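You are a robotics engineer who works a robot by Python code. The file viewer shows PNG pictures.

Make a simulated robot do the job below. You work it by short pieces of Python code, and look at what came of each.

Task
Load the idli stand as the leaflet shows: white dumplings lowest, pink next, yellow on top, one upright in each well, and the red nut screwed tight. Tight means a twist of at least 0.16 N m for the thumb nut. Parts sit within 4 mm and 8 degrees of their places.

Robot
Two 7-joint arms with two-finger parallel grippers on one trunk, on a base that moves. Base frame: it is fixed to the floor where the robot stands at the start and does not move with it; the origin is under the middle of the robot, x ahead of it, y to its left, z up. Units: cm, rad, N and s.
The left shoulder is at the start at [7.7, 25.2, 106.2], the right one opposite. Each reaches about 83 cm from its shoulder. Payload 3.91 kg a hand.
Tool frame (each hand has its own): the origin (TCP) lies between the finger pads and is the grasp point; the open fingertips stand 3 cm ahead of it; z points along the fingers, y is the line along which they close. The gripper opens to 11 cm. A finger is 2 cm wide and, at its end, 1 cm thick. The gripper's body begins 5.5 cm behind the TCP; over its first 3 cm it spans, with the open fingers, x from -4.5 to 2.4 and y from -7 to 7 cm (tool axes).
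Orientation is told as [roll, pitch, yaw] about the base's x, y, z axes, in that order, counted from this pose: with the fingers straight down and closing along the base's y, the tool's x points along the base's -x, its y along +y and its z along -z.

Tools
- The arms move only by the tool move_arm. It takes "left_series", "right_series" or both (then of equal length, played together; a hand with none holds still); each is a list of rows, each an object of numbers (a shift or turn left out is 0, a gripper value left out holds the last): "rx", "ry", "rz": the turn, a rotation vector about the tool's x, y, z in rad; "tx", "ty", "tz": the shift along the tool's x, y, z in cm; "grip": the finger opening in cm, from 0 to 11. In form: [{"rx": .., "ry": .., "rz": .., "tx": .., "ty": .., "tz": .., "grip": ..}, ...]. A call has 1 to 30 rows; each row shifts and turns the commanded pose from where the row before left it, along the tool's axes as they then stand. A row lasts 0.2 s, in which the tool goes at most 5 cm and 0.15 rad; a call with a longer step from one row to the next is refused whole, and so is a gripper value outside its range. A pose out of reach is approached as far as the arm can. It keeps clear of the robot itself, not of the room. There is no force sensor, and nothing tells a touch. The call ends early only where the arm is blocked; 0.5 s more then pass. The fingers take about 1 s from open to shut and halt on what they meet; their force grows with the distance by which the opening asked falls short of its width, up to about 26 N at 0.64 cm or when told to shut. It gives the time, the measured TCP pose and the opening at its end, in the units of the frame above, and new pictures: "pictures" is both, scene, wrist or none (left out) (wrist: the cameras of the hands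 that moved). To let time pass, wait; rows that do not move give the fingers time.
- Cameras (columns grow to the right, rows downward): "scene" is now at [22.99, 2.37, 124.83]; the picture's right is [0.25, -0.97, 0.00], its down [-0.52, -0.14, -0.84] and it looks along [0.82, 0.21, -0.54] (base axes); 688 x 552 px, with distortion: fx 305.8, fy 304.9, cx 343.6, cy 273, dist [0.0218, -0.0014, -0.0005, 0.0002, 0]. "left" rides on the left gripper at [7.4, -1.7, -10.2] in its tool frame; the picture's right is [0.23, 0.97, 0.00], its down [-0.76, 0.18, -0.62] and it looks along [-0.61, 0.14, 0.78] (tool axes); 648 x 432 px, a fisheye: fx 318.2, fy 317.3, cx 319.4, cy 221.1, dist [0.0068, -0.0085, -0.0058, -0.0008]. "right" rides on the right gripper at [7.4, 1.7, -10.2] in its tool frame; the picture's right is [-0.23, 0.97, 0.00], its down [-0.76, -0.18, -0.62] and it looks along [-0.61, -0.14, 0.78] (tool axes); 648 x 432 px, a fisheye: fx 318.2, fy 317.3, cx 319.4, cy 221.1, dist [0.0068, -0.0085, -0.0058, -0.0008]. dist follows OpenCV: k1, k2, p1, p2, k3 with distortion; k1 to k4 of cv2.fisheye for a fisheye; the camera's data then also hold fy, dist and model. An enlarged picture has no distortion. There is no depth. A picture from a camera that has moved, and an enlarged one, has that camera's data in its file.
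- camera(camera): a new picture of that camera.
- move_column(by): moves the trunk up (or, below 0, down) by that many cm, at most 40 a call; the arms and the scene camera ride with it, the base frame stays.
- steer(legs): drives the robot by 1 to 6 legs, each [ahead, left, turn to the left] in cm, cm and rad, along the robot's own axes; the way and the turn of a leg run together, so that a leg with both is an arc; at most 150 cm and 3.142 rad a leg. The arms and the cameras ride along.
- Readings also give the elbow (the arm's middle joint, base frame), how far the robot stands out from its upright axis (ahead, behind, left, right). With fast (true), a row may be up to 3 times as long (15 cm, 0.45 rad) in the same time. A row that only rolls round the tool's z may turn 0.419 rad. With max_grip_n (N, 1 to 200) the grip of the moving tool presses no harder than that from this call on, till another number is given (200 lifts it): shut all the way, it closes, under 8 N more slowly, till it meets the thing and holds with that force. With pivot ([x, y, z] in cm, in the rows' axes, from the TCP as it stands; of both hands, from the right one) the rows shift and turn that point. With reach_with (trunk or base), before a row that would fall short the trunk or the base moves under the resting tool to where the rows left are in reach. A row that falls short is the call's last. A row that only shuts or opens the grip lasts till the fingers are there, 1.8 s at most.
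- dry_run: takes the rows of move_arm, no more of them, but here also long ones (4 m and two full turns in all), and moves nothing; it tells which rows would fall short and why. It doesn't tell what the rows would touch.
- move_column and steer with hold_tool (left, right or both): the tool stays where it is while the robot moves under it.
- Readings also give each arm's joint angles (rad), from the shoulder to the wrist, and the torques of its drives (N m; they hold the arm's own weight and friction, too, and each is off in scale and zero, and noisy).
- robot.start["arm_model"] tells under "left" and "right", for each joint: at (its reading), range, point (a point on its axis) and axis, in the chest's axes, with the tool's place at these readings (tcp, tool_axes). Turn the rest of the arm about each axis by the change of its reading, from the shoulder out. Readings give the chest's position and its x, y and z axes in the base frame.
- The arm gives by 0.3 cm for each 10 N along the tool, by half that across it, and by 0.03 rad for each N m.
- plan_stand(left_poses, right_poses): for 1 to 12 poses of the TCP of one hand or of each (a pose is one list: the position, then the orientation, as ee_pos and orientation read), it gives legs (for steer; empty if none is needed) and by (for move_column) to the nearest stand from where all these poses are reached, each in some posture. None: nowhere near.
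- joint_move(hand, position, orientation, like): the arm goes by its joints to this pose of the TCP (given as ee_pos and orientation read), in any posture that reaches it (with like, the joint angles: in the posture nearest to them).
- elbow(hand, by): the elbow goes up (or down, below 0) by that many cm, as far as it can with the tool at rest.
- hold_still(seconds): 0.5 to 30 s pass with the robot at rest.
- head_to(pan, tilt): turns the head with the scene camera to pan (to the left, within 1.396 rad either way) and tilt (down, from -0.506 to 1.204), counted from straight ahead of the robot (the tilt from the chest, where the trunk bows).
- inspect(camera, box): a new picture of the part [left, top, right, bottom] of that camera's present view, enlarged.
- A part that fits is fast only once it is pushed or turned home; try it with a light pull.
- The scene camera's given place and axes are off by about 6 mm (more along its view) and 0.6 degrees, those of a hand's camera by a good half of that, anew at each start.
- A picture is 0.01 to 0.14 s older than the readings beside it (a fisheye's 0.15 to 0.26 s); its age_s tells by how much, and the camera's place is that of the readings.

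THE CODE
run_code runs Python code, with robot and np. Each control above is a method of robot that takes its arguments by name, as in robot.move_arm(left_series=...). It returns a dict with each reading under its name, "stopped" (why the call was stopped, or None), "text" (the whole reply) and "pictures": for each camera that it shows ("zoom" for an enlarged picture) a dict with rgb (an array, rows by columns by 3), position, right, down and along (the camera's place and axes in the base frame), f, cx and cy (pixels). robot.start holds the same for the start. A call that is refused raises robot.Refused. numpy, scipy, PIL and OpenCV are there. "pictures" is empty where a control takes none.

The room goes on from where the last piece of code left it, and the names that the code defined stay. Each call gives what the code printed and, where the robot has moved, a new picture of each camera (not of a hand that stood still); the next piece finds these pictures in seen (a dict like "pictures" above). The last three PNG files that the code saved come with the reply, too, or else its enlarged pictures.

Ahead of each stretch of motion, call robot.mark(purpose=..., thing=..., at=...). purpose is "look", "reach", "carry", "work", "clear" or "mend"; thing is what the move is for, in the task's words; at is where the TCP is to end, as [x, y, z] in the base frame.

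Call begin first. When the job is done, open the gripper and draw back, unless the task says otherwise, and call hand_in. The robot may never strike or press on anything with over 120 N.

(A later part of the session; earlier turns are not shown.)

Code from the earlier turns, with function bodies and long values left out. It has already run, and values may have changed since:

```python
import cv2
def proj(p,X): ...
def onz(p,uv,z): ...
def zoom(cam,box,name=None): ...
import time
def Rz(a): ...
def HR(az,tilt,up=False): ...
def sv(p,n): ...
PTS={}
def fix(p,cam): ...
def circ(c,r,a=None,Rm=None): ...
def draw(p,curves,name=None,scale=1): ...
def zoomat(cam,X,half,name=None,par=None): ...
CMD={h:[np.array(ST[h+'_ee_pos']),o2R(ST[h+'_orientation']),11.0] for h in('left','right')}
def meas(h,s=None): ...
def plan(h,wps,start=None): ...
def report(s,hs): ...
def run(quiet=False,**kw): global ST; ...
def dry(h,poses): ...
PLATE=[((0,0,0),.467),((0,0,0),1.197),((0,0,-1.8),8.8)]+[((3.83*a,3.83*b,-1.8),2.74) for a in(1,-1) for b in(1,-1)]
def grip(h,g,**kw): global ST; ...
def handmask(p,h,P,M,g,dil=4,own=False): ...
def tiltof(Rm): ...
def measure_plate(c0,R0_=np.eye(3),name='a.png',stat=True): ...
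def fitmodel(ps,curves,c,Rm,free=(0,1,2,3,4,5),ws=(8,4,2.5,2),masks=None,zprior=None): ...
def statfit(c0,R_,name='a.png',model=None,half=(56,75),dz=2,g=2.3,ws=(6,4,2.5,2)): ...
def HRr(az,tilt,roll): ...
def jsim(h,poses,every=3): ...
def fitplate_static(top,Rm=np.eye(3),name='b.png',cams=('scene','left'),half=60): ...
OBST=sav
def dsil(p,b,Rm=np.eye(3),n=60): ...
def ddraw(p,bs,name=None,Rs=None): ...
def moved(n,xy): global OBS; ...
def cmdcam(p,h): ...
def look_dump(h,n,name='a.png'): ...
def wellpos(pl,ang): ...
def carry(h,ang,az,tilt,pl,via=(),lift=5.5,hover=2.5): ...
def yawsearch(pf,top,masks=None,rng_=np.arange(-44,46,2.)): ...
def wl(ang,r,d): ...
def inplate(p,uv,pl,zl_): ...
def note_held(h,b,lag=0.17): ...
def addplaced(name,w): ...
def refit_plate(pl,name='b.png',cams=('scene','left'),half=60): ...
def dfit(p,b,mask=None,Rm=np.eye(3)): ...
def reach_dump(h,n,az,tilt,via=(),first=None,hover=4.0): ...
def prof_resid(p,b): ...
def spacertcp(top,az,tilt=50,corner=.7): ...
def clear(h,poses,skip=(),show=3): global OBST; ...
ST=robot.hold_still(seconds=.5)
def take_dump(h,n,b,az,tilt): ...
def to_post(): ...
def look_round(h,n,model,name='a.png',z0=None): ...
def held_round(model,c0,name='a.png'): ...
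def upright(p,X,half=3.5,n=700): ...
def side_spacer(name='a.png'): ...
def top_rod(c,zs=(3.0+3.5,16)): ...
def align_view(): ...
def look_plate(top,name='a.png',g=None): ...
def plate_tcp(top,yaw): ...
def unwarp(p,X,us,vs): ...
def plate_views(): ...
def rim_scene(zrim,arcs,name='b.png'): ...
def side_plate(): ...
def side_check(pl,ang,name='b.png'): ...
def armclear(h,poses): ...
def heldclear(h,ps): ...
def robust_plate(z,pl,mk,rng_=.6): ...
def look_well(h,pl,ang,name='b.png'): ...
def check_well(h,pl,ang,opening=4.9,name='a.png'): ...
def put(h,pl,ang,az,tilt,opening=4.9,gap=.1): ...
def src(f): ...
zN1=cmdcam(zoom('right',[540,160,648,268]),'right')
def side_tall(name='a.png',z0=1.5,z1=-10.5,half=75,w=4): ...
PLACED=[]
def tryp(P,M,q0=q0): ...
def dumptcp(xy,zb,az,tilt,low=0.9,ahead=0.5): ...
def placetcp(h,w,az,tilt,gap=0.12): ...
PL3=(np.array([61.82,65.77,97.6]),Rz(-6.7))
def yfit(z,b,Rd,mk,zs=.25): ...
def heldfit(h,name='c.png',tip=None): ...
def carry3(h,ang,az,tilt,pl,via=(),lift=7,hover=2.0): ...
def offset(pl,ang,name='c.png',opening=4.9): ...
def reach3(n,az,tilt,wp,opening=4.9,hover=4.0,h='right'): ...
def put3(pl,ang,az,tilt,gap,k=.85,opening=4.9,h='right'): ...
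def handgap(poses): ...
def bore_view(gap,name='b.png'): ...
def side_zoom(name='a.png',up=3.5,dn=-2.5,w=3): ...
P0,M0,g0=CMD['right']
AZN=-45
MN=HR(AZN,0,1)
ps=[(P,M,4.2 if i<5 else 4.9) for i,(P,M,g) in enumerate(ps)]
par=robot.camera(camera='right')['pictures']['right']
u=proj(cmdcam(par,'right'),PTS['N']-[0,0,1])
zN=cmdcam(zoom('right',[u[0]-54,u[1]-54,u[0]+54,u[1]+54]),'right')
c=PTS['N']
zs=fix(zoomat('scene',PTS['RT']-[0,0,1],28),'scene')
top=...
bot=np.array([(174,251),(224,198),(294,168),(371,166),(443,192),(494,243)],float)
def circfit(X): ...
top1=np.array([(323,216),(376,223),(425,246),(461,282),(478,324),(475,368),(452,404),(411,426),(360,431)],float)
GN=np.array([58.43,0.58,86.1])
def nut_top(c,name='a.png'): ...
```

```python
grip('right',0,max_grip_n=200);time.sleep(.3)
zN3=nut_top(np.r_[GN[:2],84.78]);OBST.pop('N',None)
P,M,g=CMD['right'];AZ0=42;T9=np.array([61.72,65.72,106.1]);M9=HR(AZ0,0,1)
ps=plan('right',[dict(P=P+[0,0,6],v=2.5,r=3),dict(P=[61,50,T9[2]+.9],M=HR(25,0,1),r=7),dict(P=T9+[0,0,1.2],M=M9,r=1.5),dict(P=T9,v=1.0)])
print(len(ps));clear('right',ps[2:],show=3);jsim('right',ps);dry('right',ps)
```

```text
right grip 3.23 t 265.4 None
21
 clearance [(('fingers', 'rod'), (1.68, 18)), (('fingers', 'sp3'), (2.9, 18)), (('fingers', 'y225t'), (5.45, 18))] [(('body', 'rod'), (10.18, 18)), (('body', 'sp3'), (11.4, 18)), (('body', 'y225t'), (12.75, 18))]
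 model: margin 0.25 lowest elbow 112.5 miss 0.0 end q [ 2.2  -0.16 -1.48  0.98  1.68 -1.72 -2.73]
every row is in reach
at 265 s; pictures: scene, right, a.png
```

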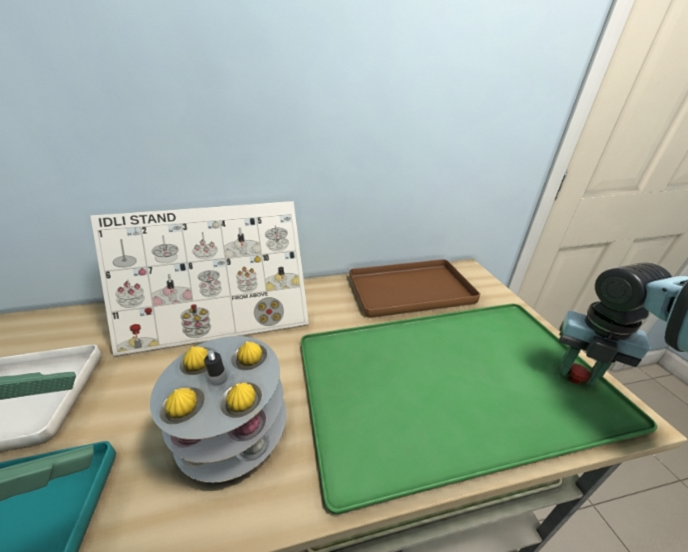

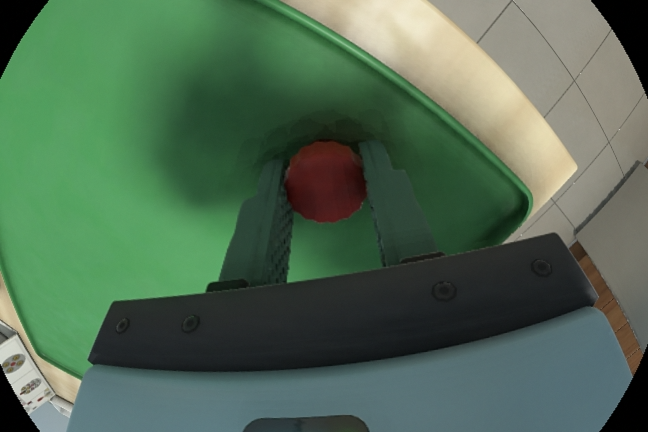

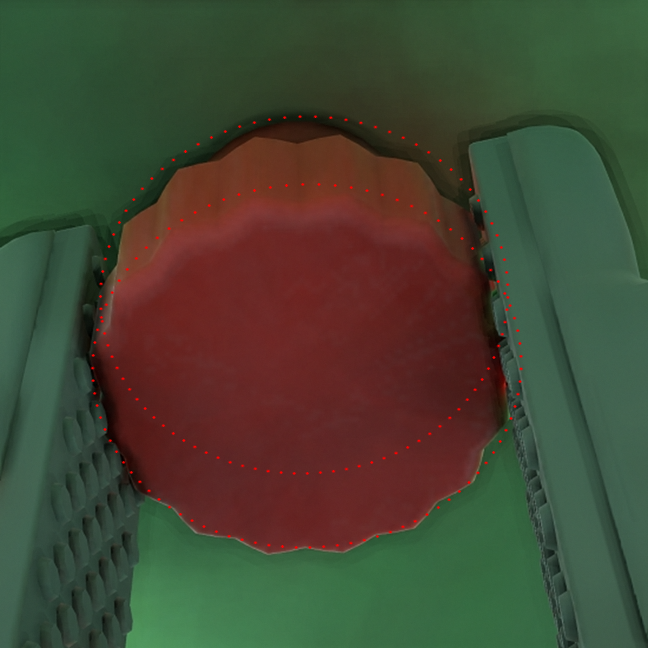

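```python
robot.mark(purpose='carry',thing='red nut',at=(T9-[0,0,.9]).round(1).tolist())
run(right=ps);time.sleep(.3)
def two_views(name='a.png',up=4.2,dn=-2.8):
    X=PTS['RT'];ims=[]
    for cam,half in(('left',54),('scene',48)):
        z=fix(zoomat(cam,X+[0,0,(up+dn)/2],half),cam);im,r,D=unwarp(z,X,np.arange(-3,3,.01),np.arange(up,dn,-.01))
        if cam=='scene': im=np.clip(255*(im/255.)**.75,0,255).astype(np.uint8)
        ims.append(im)
    sv(np.hstack(ims),name);return ims
two_views();P,M,g=CMD['right'];zN4=nut_top(P-[0,0,1.32],'b.png')
```

```text
right t 270.4 stopped None pos [ 61.49  65.78 106.05] err [-0.23  0.06 -0.05] rot err [ 0.596 -2.155  0.553] grip 3.23 
  q [2.211, -0.15, -1.497, 1.002, 1.698, -1.705, -2.714] elbow [46.46, 39.34, 120.49] tq [27.92, 2.16, 5.48, -1.9, 0.1, 0.13, 0.25]
at 270 s; pictures: scene, right, a.png, b.png
```

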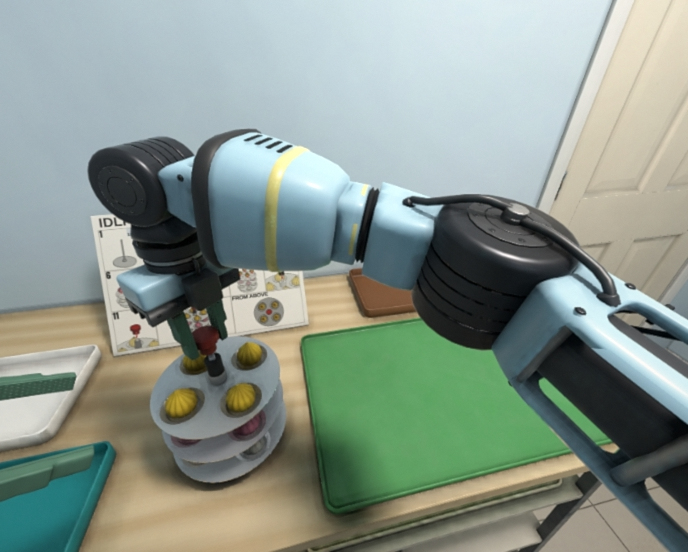

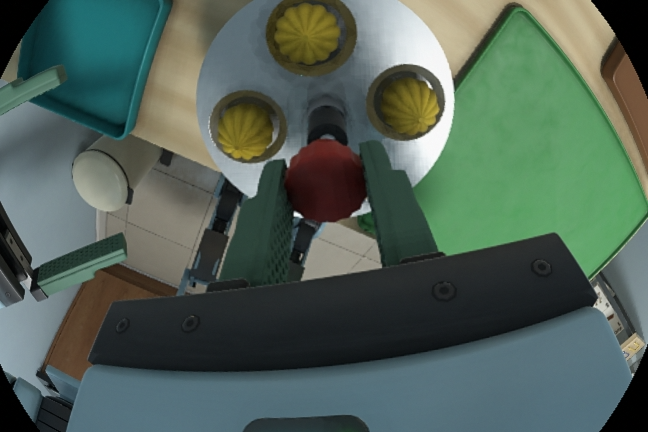

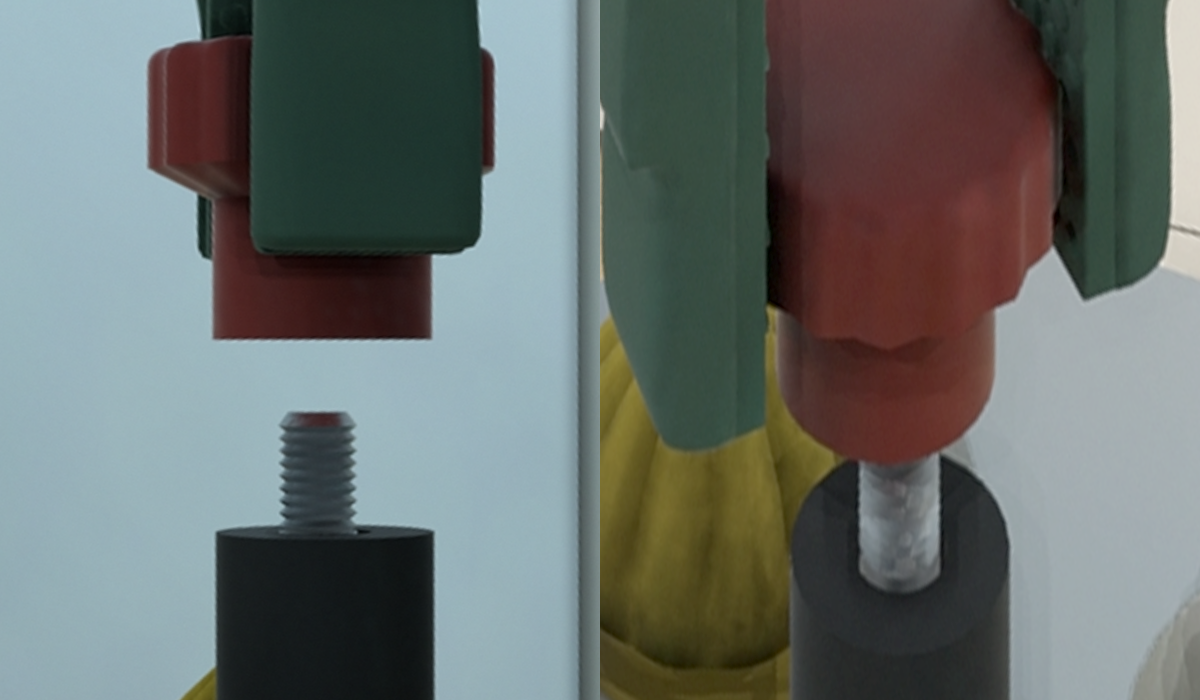

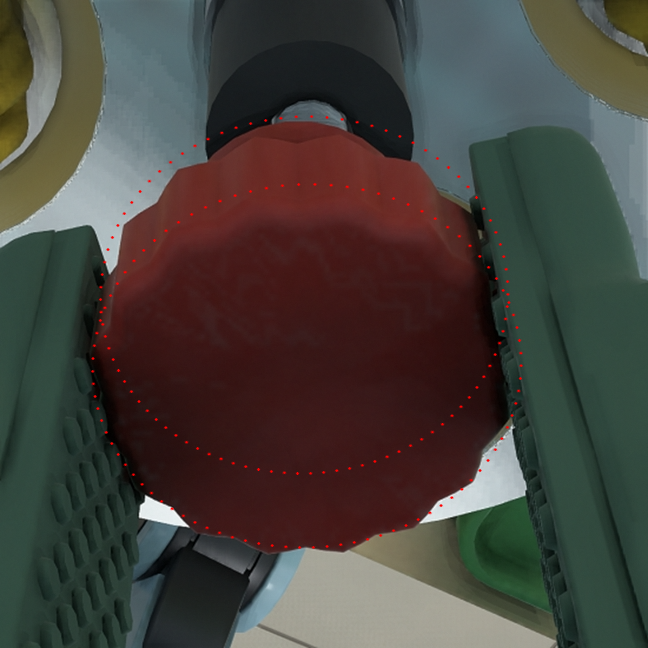

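```python
P,M,g=CMD['right']
run(right=plan('right',[dict(P=P+[.12,-.09,-.5],v=.3)]));time.sleep(.3)
two_views();
```

```text
right t 271.3 stopped None pos [ 61.7   65.77 105.58] err [-0.14  0.14 -0.02] rot err [ 1.934 -3.641  0.552] grip 3.23 
  q [2.204, -0.147, -1.499, 1.007, 1.691, -1.7, -2.714] elbow [46.68, 39.1, 120.1] tq [26.62, 1.6, 5.0, -1.89, 0.05, 0.16, 0.31]
at 271 s; pictures: scene, right, a.png
```

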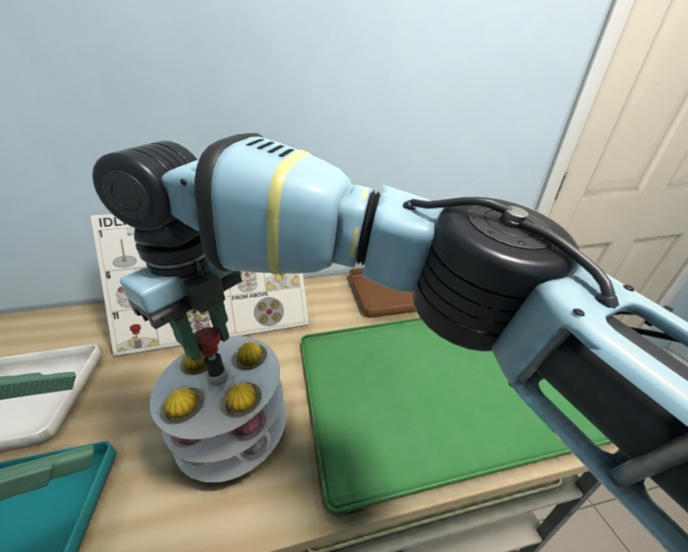

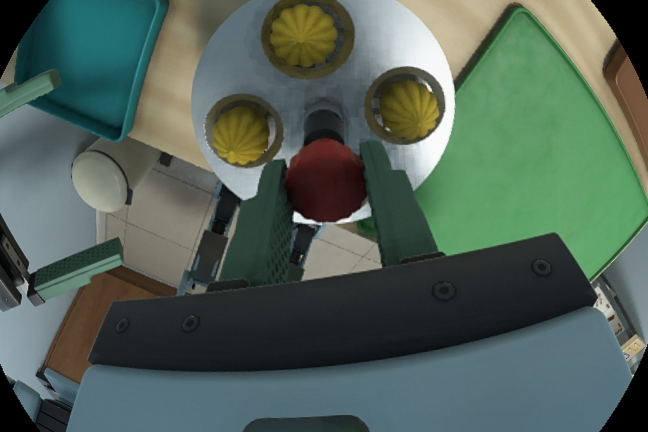

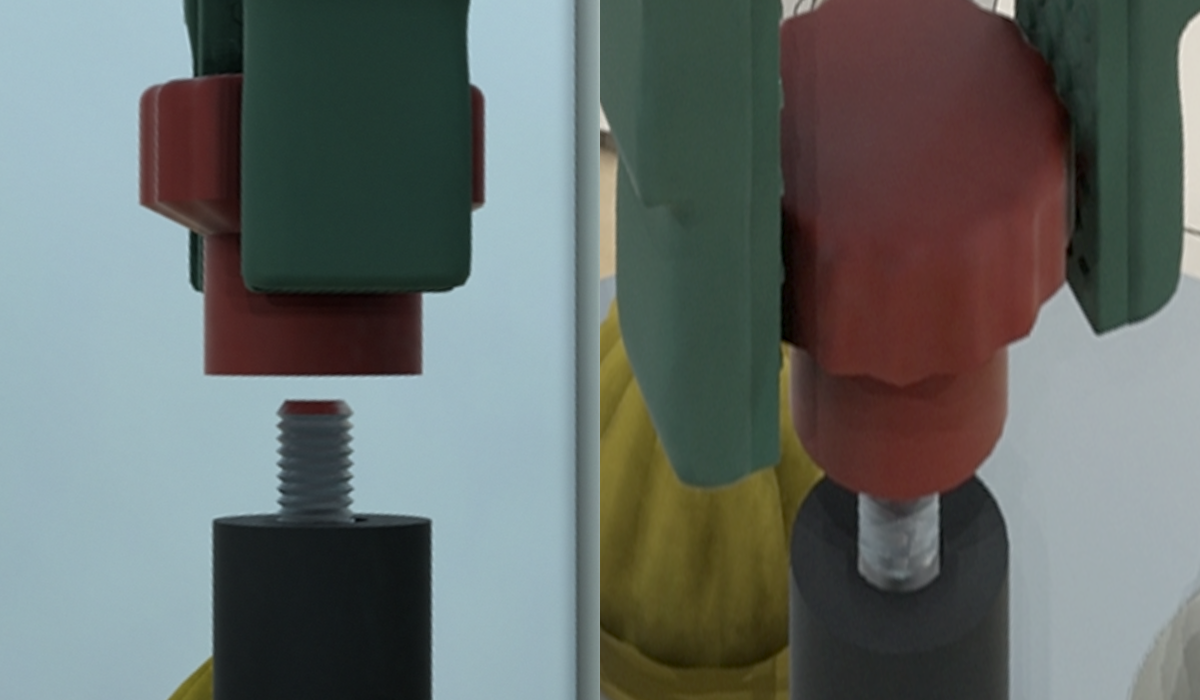

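```python
P,M,g=CMD['right']
run(right=plan('right',[dict(P=P+[0,0,-.6],v=.25)]));time.sleep(.3)
two_views();
```

```text
right t 272.2 stopped None pos [ 61.72  65.67 104.97] err [-0.12  0.04 -0.03] rot err [ 2.081 -0.819 -1.445] grip 3.23 
  q [2.192, -0.148, -1.503, 1.007, 1.684, -1.693, -2.714] elbow [46.56, 38.93, 119.82] tq [27.68, 1.65, 5.36, -1.82, 0.01, 0.19, 0.26]
at 272 s; pictures: scene, right, a.png
```

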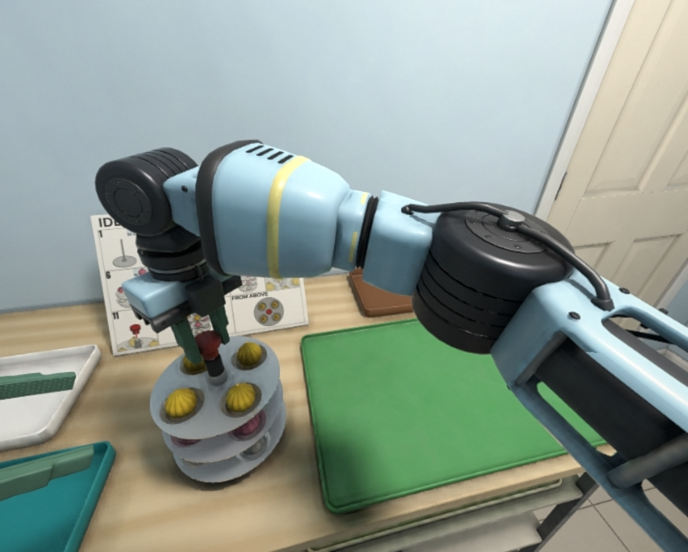

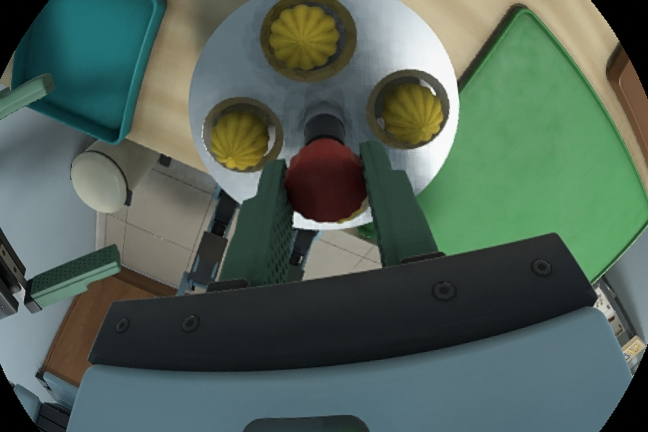

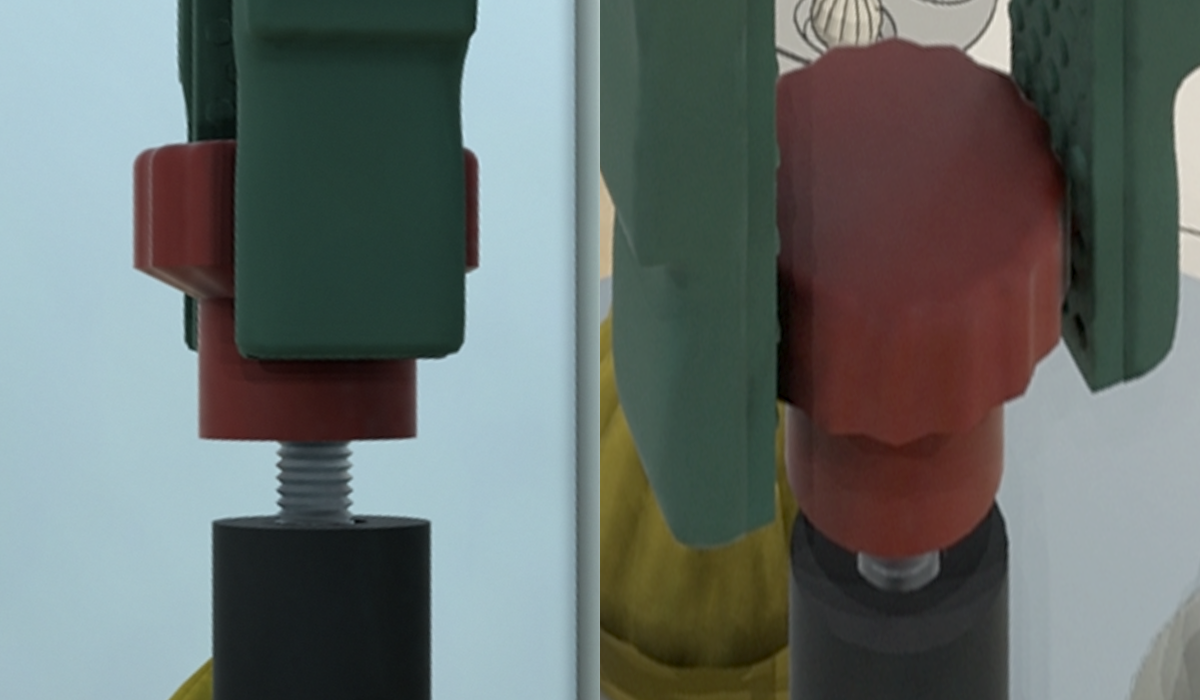

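```python
P,M,g=CMD['right']
run(right=plan('right',[dict(P=P+[-.03,-.05,-.4],v=.2)]));time.sleep(.3)
two_views();
```

```text
right t 273.2 stopped None pos [ 61.64  65.73 104.74] err [-0.17  0.15  0.14] rot err [ 1.934 -3.641  0.552] grip 3.23 
  q [2.187, -0.14, -1.504, 1.023, 1.681, -1.688, -2.707] elbow [46.81, 38.84, 119.67] tq [26.66, 1.22, 4.66, -2.37, 0.1, -0.21, 0.21]
at 273 s; pictures: scene, right, a.png
```

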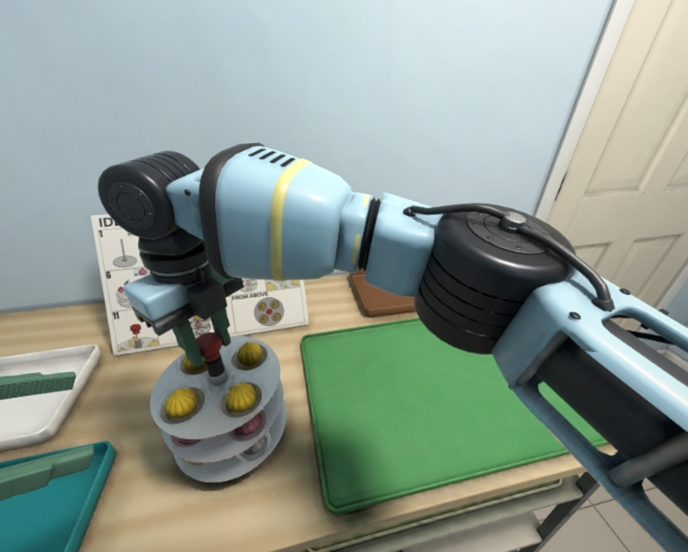

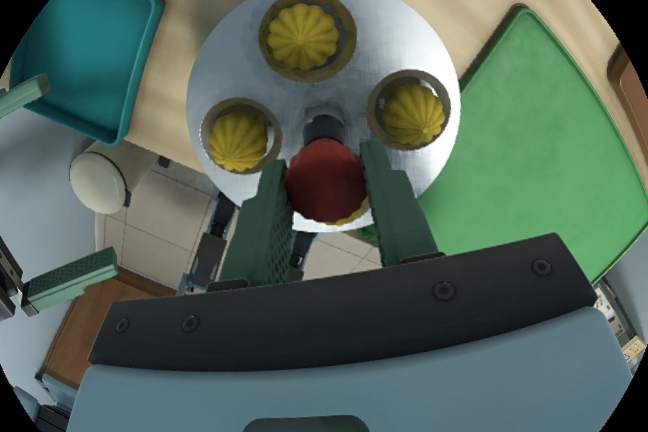

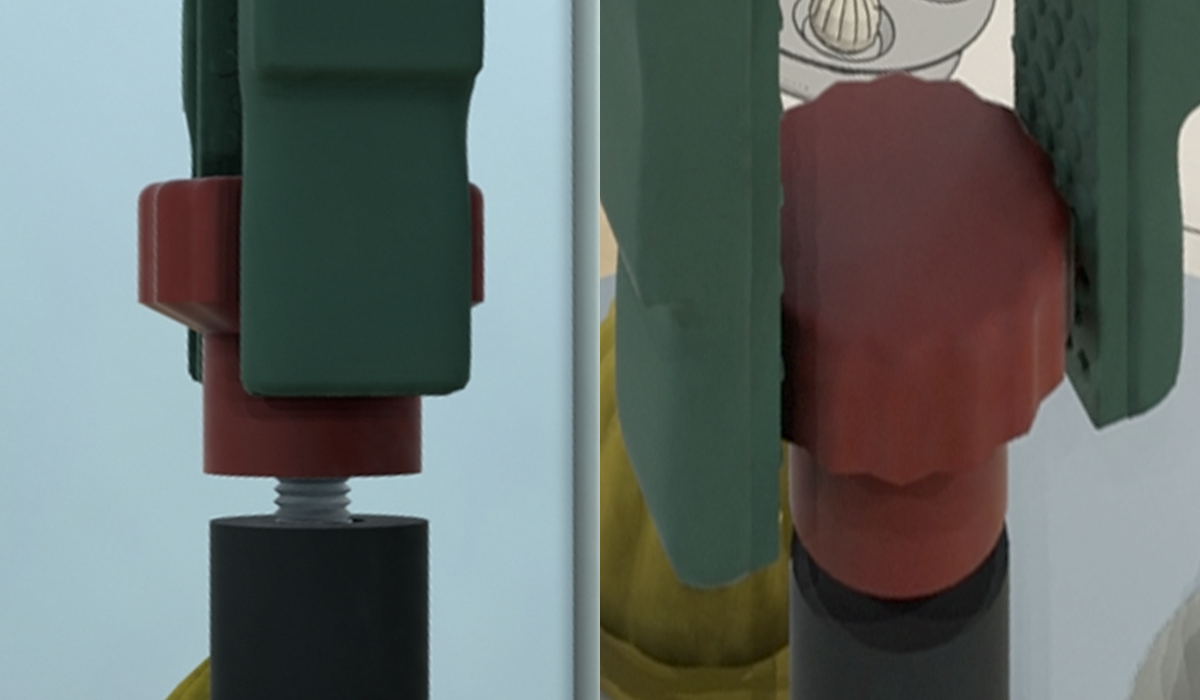

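```python
def nutgap(name=None):
    X=PTS['RT'];z=fix(zoomat('left',X+[0,0,-.5],54),'left');vs=np.arange(1.0,-2.2,-.005);im,r,D=unwarp(z,X,np.arange(-2,2.3,.005),vs);f=im.astype(np.float32)
    dark=(f[-40:-10].mean((0,2))<70);cs=np.where(dark)[0];l,rr=cs.min(),cs.max();out=[]
    for c0 in(l+10,rr-30):
        col=cv2.GaussianBlur(f[:,c0:c0+20].mean(1),(1,0),0,sigmaY=1.5);b=col[:,2];br=np.where(b>(b.max()+30)/2)[0] if b.max()>100 else []
        out.append(round(len(br)*.005,3))
    if name: sv(im,name)
    return out
def yaw3():
    p=fix(zoomat('scene',PL3[0]-[0,0,2],60),'scene');m=handmask(p,'right',*CMD['right'],dil=8)
    for b_ in PLACED:
        q,n=dsil(p,b_);cv2.fillConvexPoly(m,(q+7*n).astype(np.int32),1)
    c,R2,q=fitmodel([p],PLATE[2:],PL3[0],PL3[1],ws=(14,10,6,3,2),masks=[m]);return c.round(2),tiltof(R2),q
def roll(a,dz=0,step=.41,g=None,**kw):
    "turn about the tool's z by a (clockwise from above if positive), sinking by dz"
    global ST
    P,M,g0=CMD['right'];n=int(np.ceil(abs(a)/(step if dz==0 else .149)-1e-9));rows=[dict(rz=a/n,**({'tz':dz/n} if dz else {})) for i in range(n)]
    for i in range(0,n,30):
        ST=robot.move_arm(right_series=rows[i:i+30],**kw)
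        if ST['stopped']: print('STOPPED',ST['text']);CMD['right'][0],CMD['right'][1]=meas('right');raise RuntimeError
    CMD['right']=[P+M[:,2]*dz,M@Rz(np.degrees(a)),g0];report(ST,['right'])
print(nutgap(),yaw3())
robot.mark(purpose='work',thing='red nut',at=(CMD['right'][0]-[0,0,.5]).round(1).tolist())
roll(1.49,.15);time.sleep(.3)
print(nutgap(),yaw3());two_views();
```

```text
[0.435, 0.45] (array([61.9 , 65.78, 97.53]), (array([-0.11, -0.01]), np.float64(-6.1)), ([530], 0.21, 0.98))
right t 275.7 stopped None pos [ 61.75  65.75 104.66] err [-0.06  0.17  0.21] rot err [-0.044  1.414  5.37 ] grip 3.23 
  q [2.208, -0.145, -1.534, 1.011, 1.716, -1.672, -1.23] elbow [46.78, 38.96, 119.92] tq [25.06, 2.71, 4.18, -2.5, -0.22, -0.24, 0.27]
[0.41, 0.425] (array([61.93, 65.77, 97.54]), (array([-0.1, -0. ]), np.float64(-6.3)), ([530], 0.21, 0.98))
at 276 s; pictures: scene, right, a.png
```

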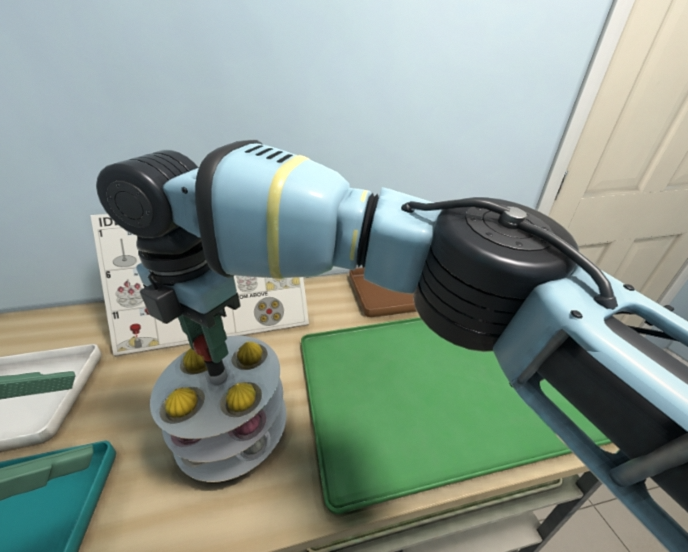

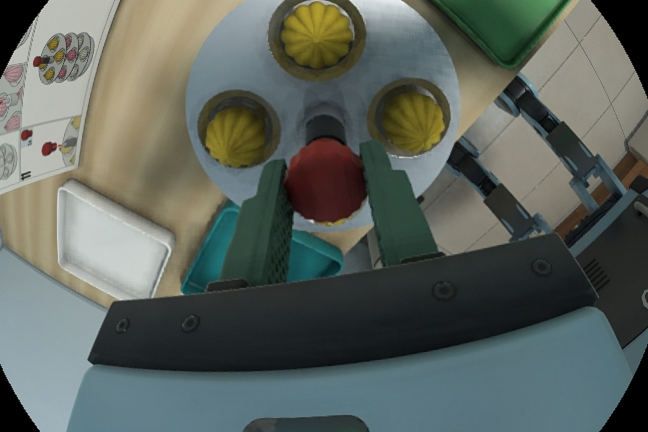

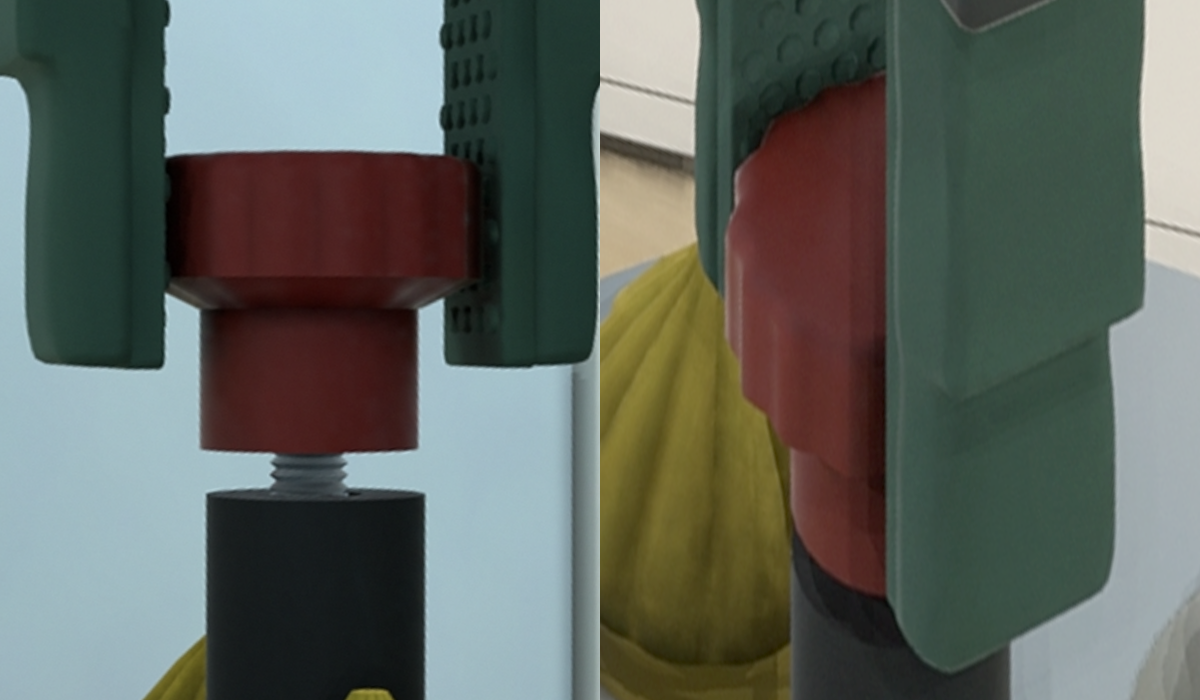

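```python
roll(4.0);time.sleep(.3)
print(nutgap(),yaw3());two_views();
```

```text
right t 278.2 stopped None pos [ 61.69  65.74 104.57] err [-0.12  0.16  0.12] rot err [ 2.997 -0.129  3.369] grip 3.23 
  q [2.358, -0.152, -1.791, 1.019, 1.988, -1.517, 2.73] elbow [46.04, 39.11, 123.94] tq [26.05, 3.94, 3.97, -3.57, -0.02, -0.3, 0.29]
[0.32, 0.34] (array([61.91, 65.78, 97.54]), (array([-0.08, -0.01]), np.float64(-6.3)), ([533], 0.2, 0.96))
at 278 s; pictures: scene, right, a.png
```

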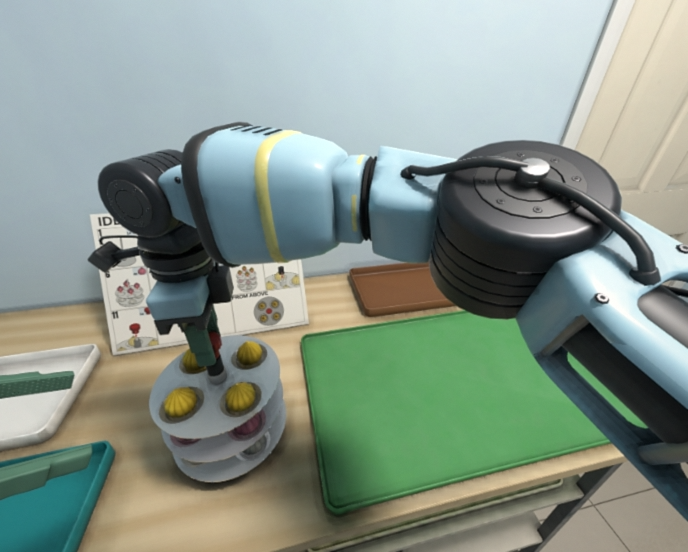

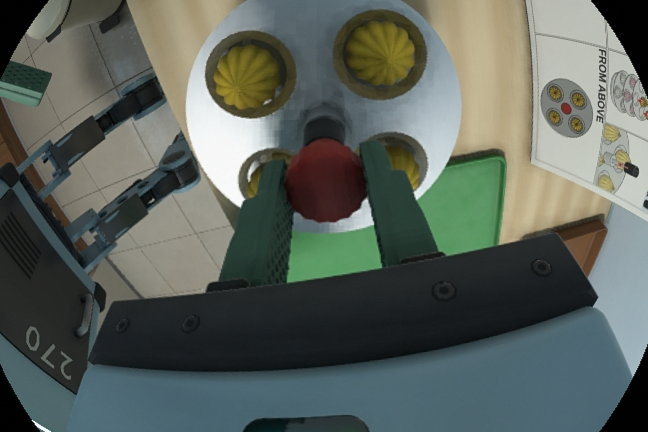

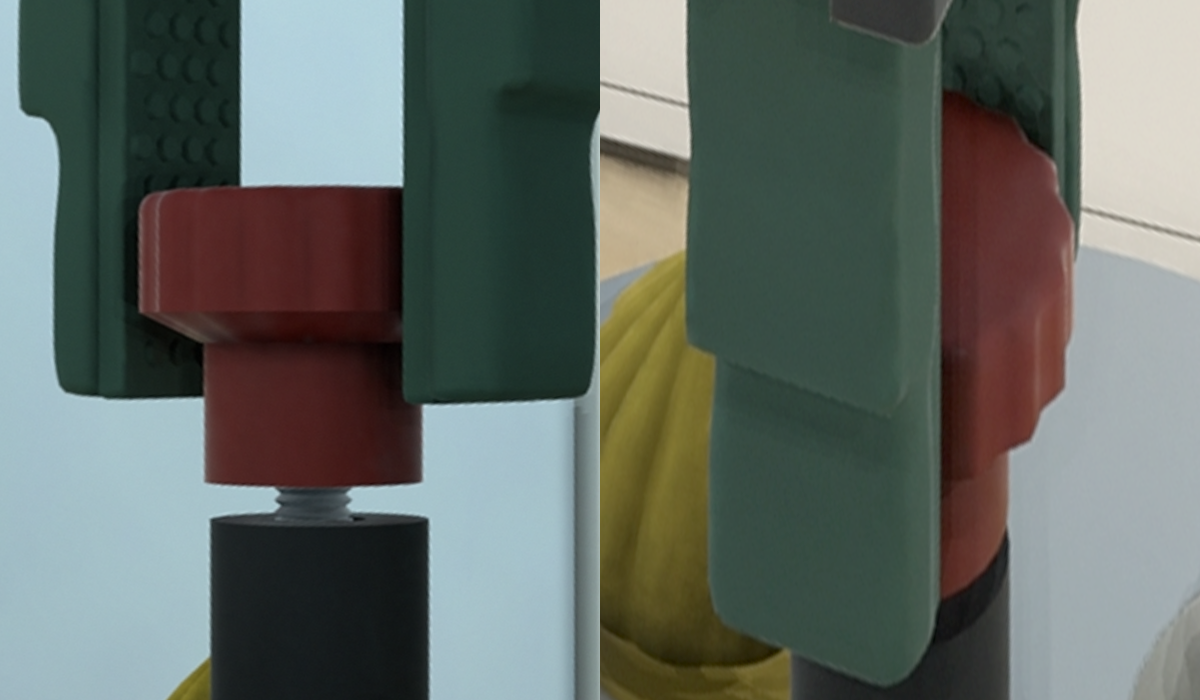

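```python
grip('right',4.4)
roll(-5.45);time.sleep(.3)
print(nutgap(),yaw3());two_views();P,M,g=CMD['right'];zN5=nut_top(P-[0,0,1.0],'b.png')
```

```text
right grip 4.41 t 278.8 None
right t 282.1 stopped None pos [ 61.58  65.63 104.43] err [-0.23  0.05 -0.02] rot err [ 0.641 -0.768  4.554] grip 4.41 
  q [2.187, -0.143, -1.492, 1.018, 1.674, -1.698, -2.676] elbow [46.77, 38.92, 119.23] tq [27.21, 1.26, 5.03, -1.65, 0.01, 0.07, 0.29]
[0.32, 0.335] (array([61.91, 65.78, 97.53]), (array([-0.09,  0.  ]), np.float64(-6.3)), ([518], 0.2, 0.97))
at 282 s; pictures: scene, right, a.png, b.png
```

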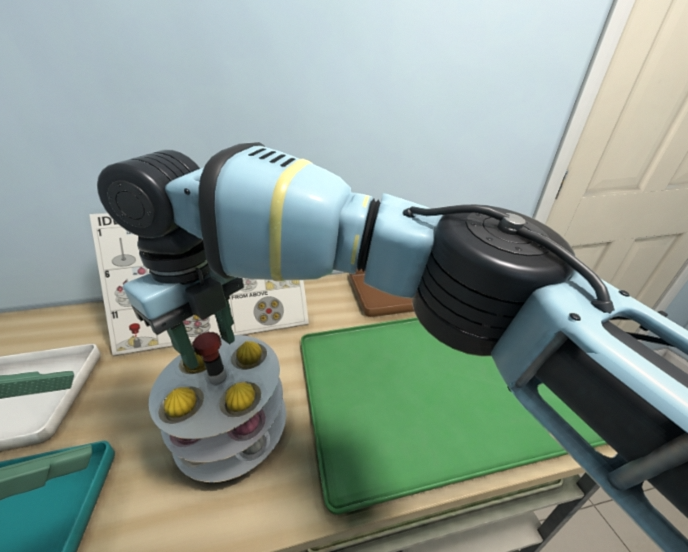

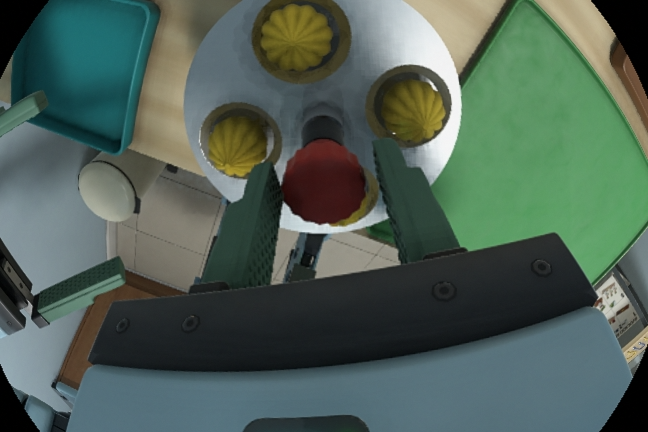

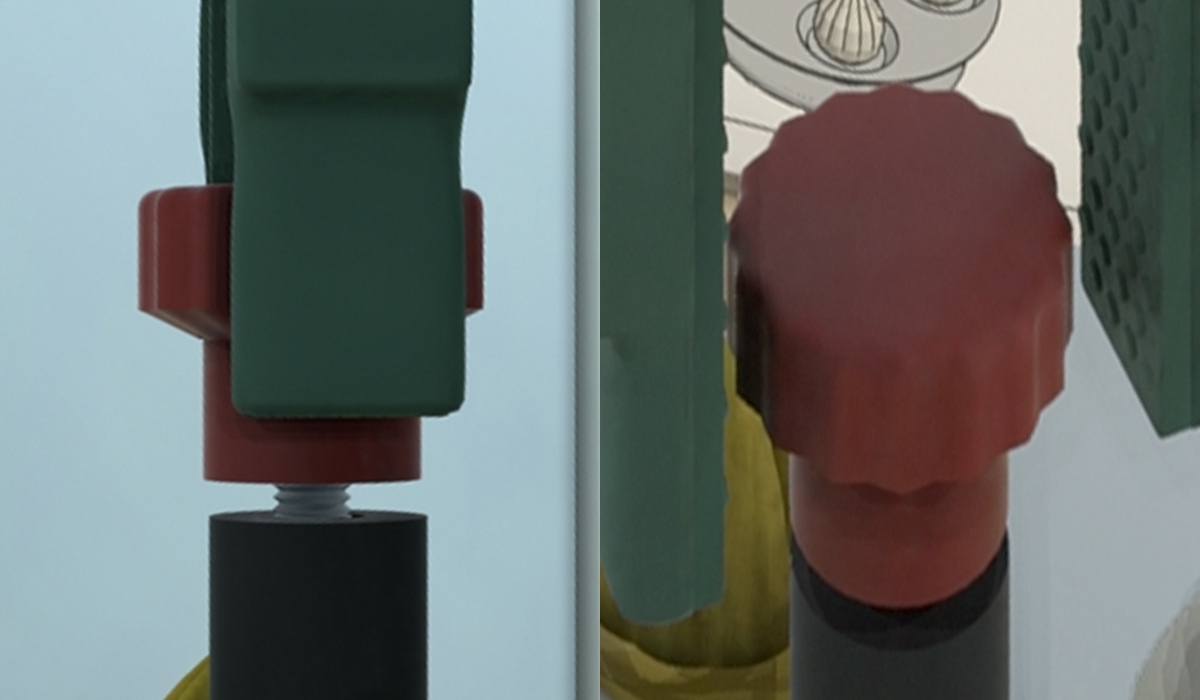

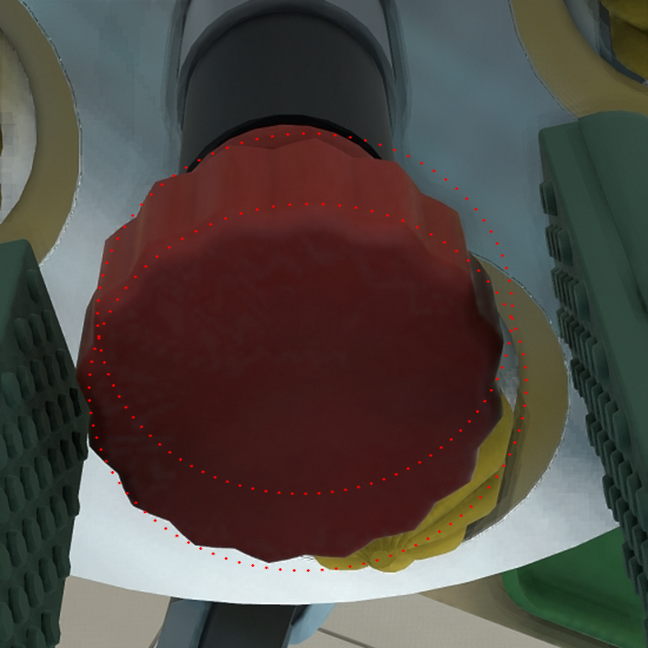

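```python
def stroke(a,dz=.12):
    global ST
    P,M,g0=CMD['right'];n=int(np.ceil(a/.41));rows=[dict(grip=0),dict(tz=dz)]+[dict(rz=a/n)]*n
    ST=robot.move_arm(right_series=rows)
    if ST['stopped']: print('STOPPED',ST['text']);CMD['right'][0],CMD['right'][1]=meas('right');raise RuntimeError
    CMD['right']=[P+M[:,2]*dz,M@Rz(np.degrees(a)),0];report(ST,['right'])
def windback(a):
    global ST
    P,M,g0=CMD['right'];n=int(np.ceil(a/.41));rows=[dict(grip=4.4)]+[dict(rz=-a/n)]*n
    ST=robot.move_arm(right_series=rows)
    if ST['stopped']: print('STOPPED',ST['text']);CMD['right'][0],CMD['right'][1]=meas('right');raise RuntimeError
    CMD['right']=[P,M@Rz(-np.degrees(a)),4.4];report(ST,['right'])
stroke(5.5,.11);time.sleep(.2)
print(nutgap(),yaw3());two_views();
```

```text
right t 286.0 stopped None pos [ 61.7   65.59 104.31] err [-0.11  0.01 -0.03] rot err [ 1.708 -3.175  0.366] grip 3.22 
  q [2.36, -0.152, -1.792, 1.023, 1.986, -1.515, 2.784] elbow [45.75, 39.08, 123.75] tq [26.63, 2.35, 4.55, -3.95, 0.01, 0.19, 0.27]
[0.21, 0.225] (array([61.92, 65.76, 97.55]), (array([-0.08,  0.01]), np.float64(-6.3)), ([533], 0.2, 0.98))
at 286 s; pictures: scene, right, a.png
```

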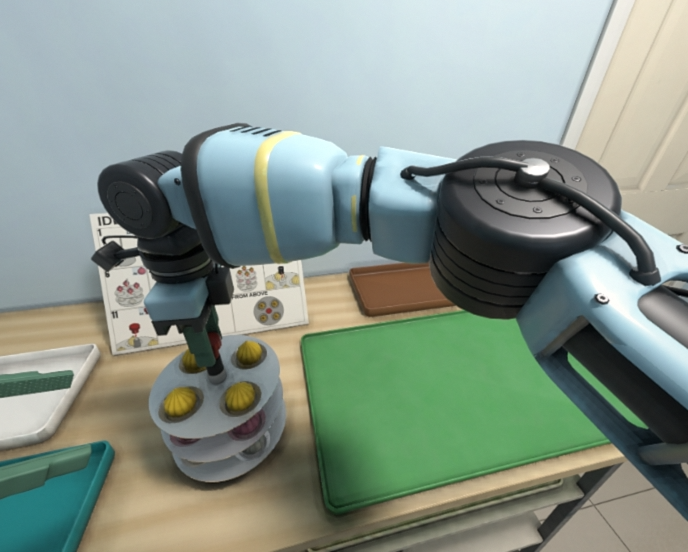

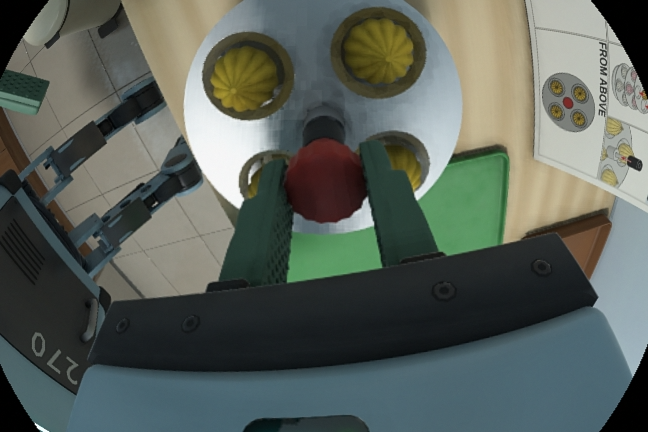

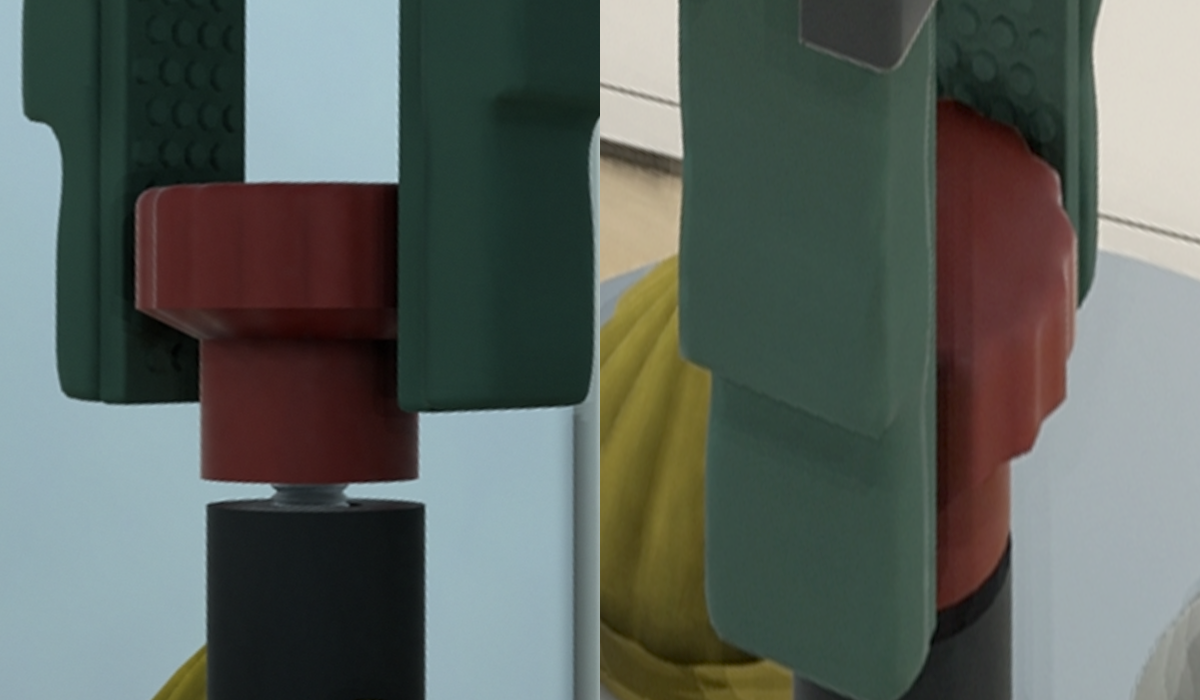

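```python
windback(5.5)
stroke(5.5,.11);time.sleep(.2)
print(nutgap(),yaw3());two_views();
```

```text
right t 289.8 stopped None pos [ 61.68  65.62 104.28] err [-0.13  0.04 -0.06] rot err [ 1.67   2.686 -0.447] grip 4.43 
  q [2.185, -0.143, -1.506, 1.014, 1.682, -1.689, -2.672] elbow [46.74, 38.82, 119.6] tq [26.12, 1.44, 5.61, -1.93, 0.08, 0.08, 0.17]
right t 293.6 stopped None pos [ 61.74  65.6  104.14] err [-0.07  0.02 -0.09] rot err [0.188 1.991 1.369] grip 3.21 
  q [2.346, -0.152, -1.777, 1.019, 1.967, -1.527, 2.786] elbow [45.8, 38.9, 123.49] tq [28.02, 2.3, 5.4, -3.29, 0.27, 0.04, 0.3]
[0.095, 0.115] (array([61.94, 65.72, 97.54]), (array([-0.09,  0.  ]), np.float64(-7.0)), ([529], 0.2, 0.98))
at 294 s; pictures: scene, a.png
```

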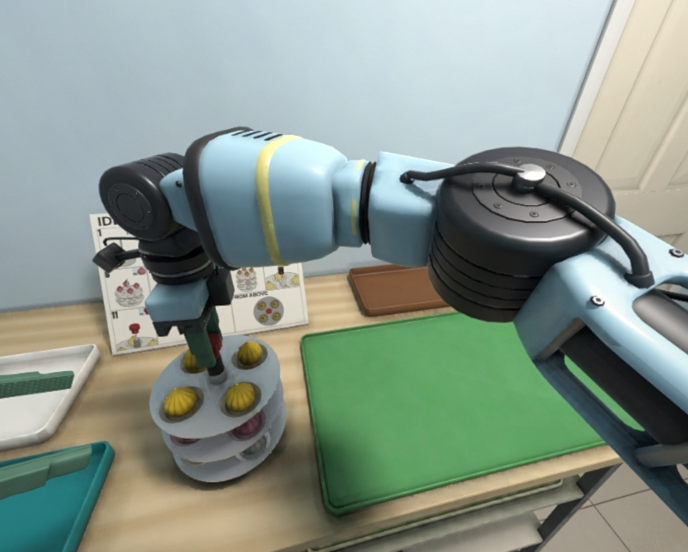

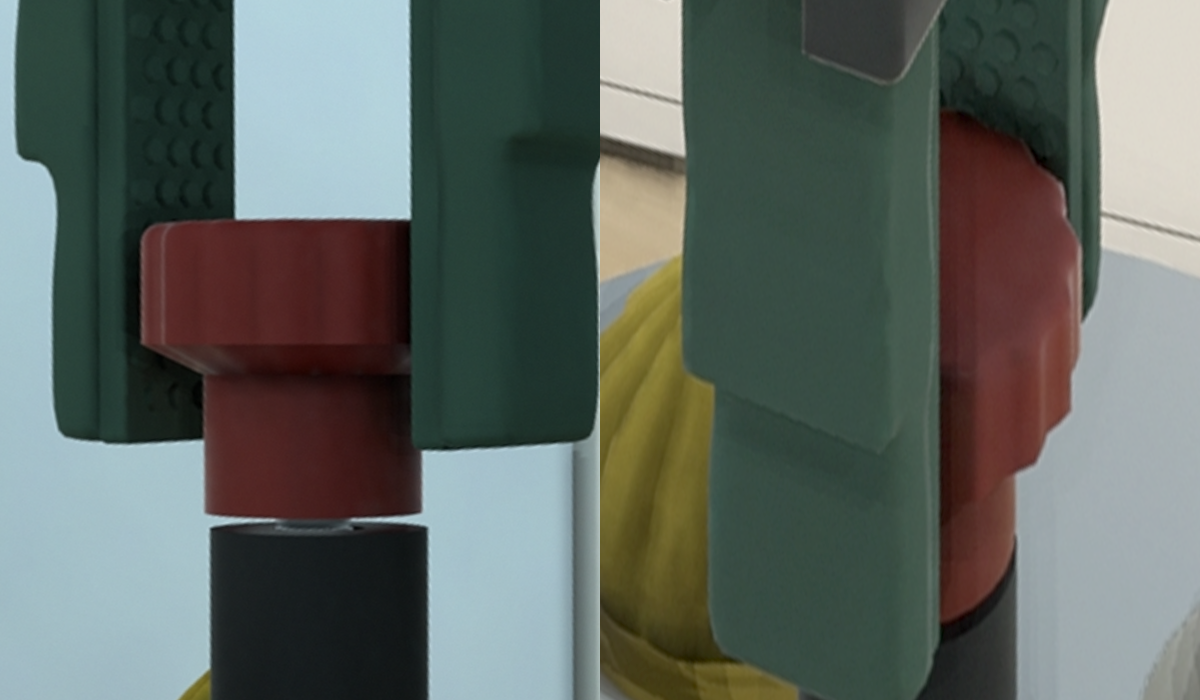

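```python
windback(5.5)
stroke(4.1,.3);time.sleep(.2)
print(nutgap('b.png'),yaw3());two_views();
r_=robot.camera(camera='scene');print({k:v for k,v in r_.items() if 'torq' in k})
r_=robot.camera(camera='scene');print({k:v for k,v in r_.items() if 'torq' in k})
```

```text
right t 297.3 stopped None pos [ 61.79  65.61 104.32] err [-0.02  0.03  0.09] rot err [-1.029  4.352  5.55 ] grip 4.38 
  q [2.171, -0.141, -1.491, 1.018, 1.662, -1.696, -2.677] elbow [46.88, 38.82, 119.16] tq [27.39, 0.95, 5.34, -1.85, 0.12, 0.13, 0.31]
right t 300.4 stopped None pos [ 61.84  65.71 104.17] err [0.03 0.13 0.24] rot err [-0.522 -1.931  2.369] grip 3.21 
  q [2.274, -0.145, -1.66, 1.012, 1.838, -1.595, 1.405] elbow [46.31, 39.04, 121.35] tq [21.53, 1.48, 3.99, -2.38, 0.45, -0.38, 0.27]
[0.0, 0.05] (array([61.94, 65.71, 97.54]), (array([-0.08, -0.01]), np.float64(-7.0)), ([520], 0.21, 0.99))
{}
{}
at 300 s; pictures: scene, right, b.png, a.png
```

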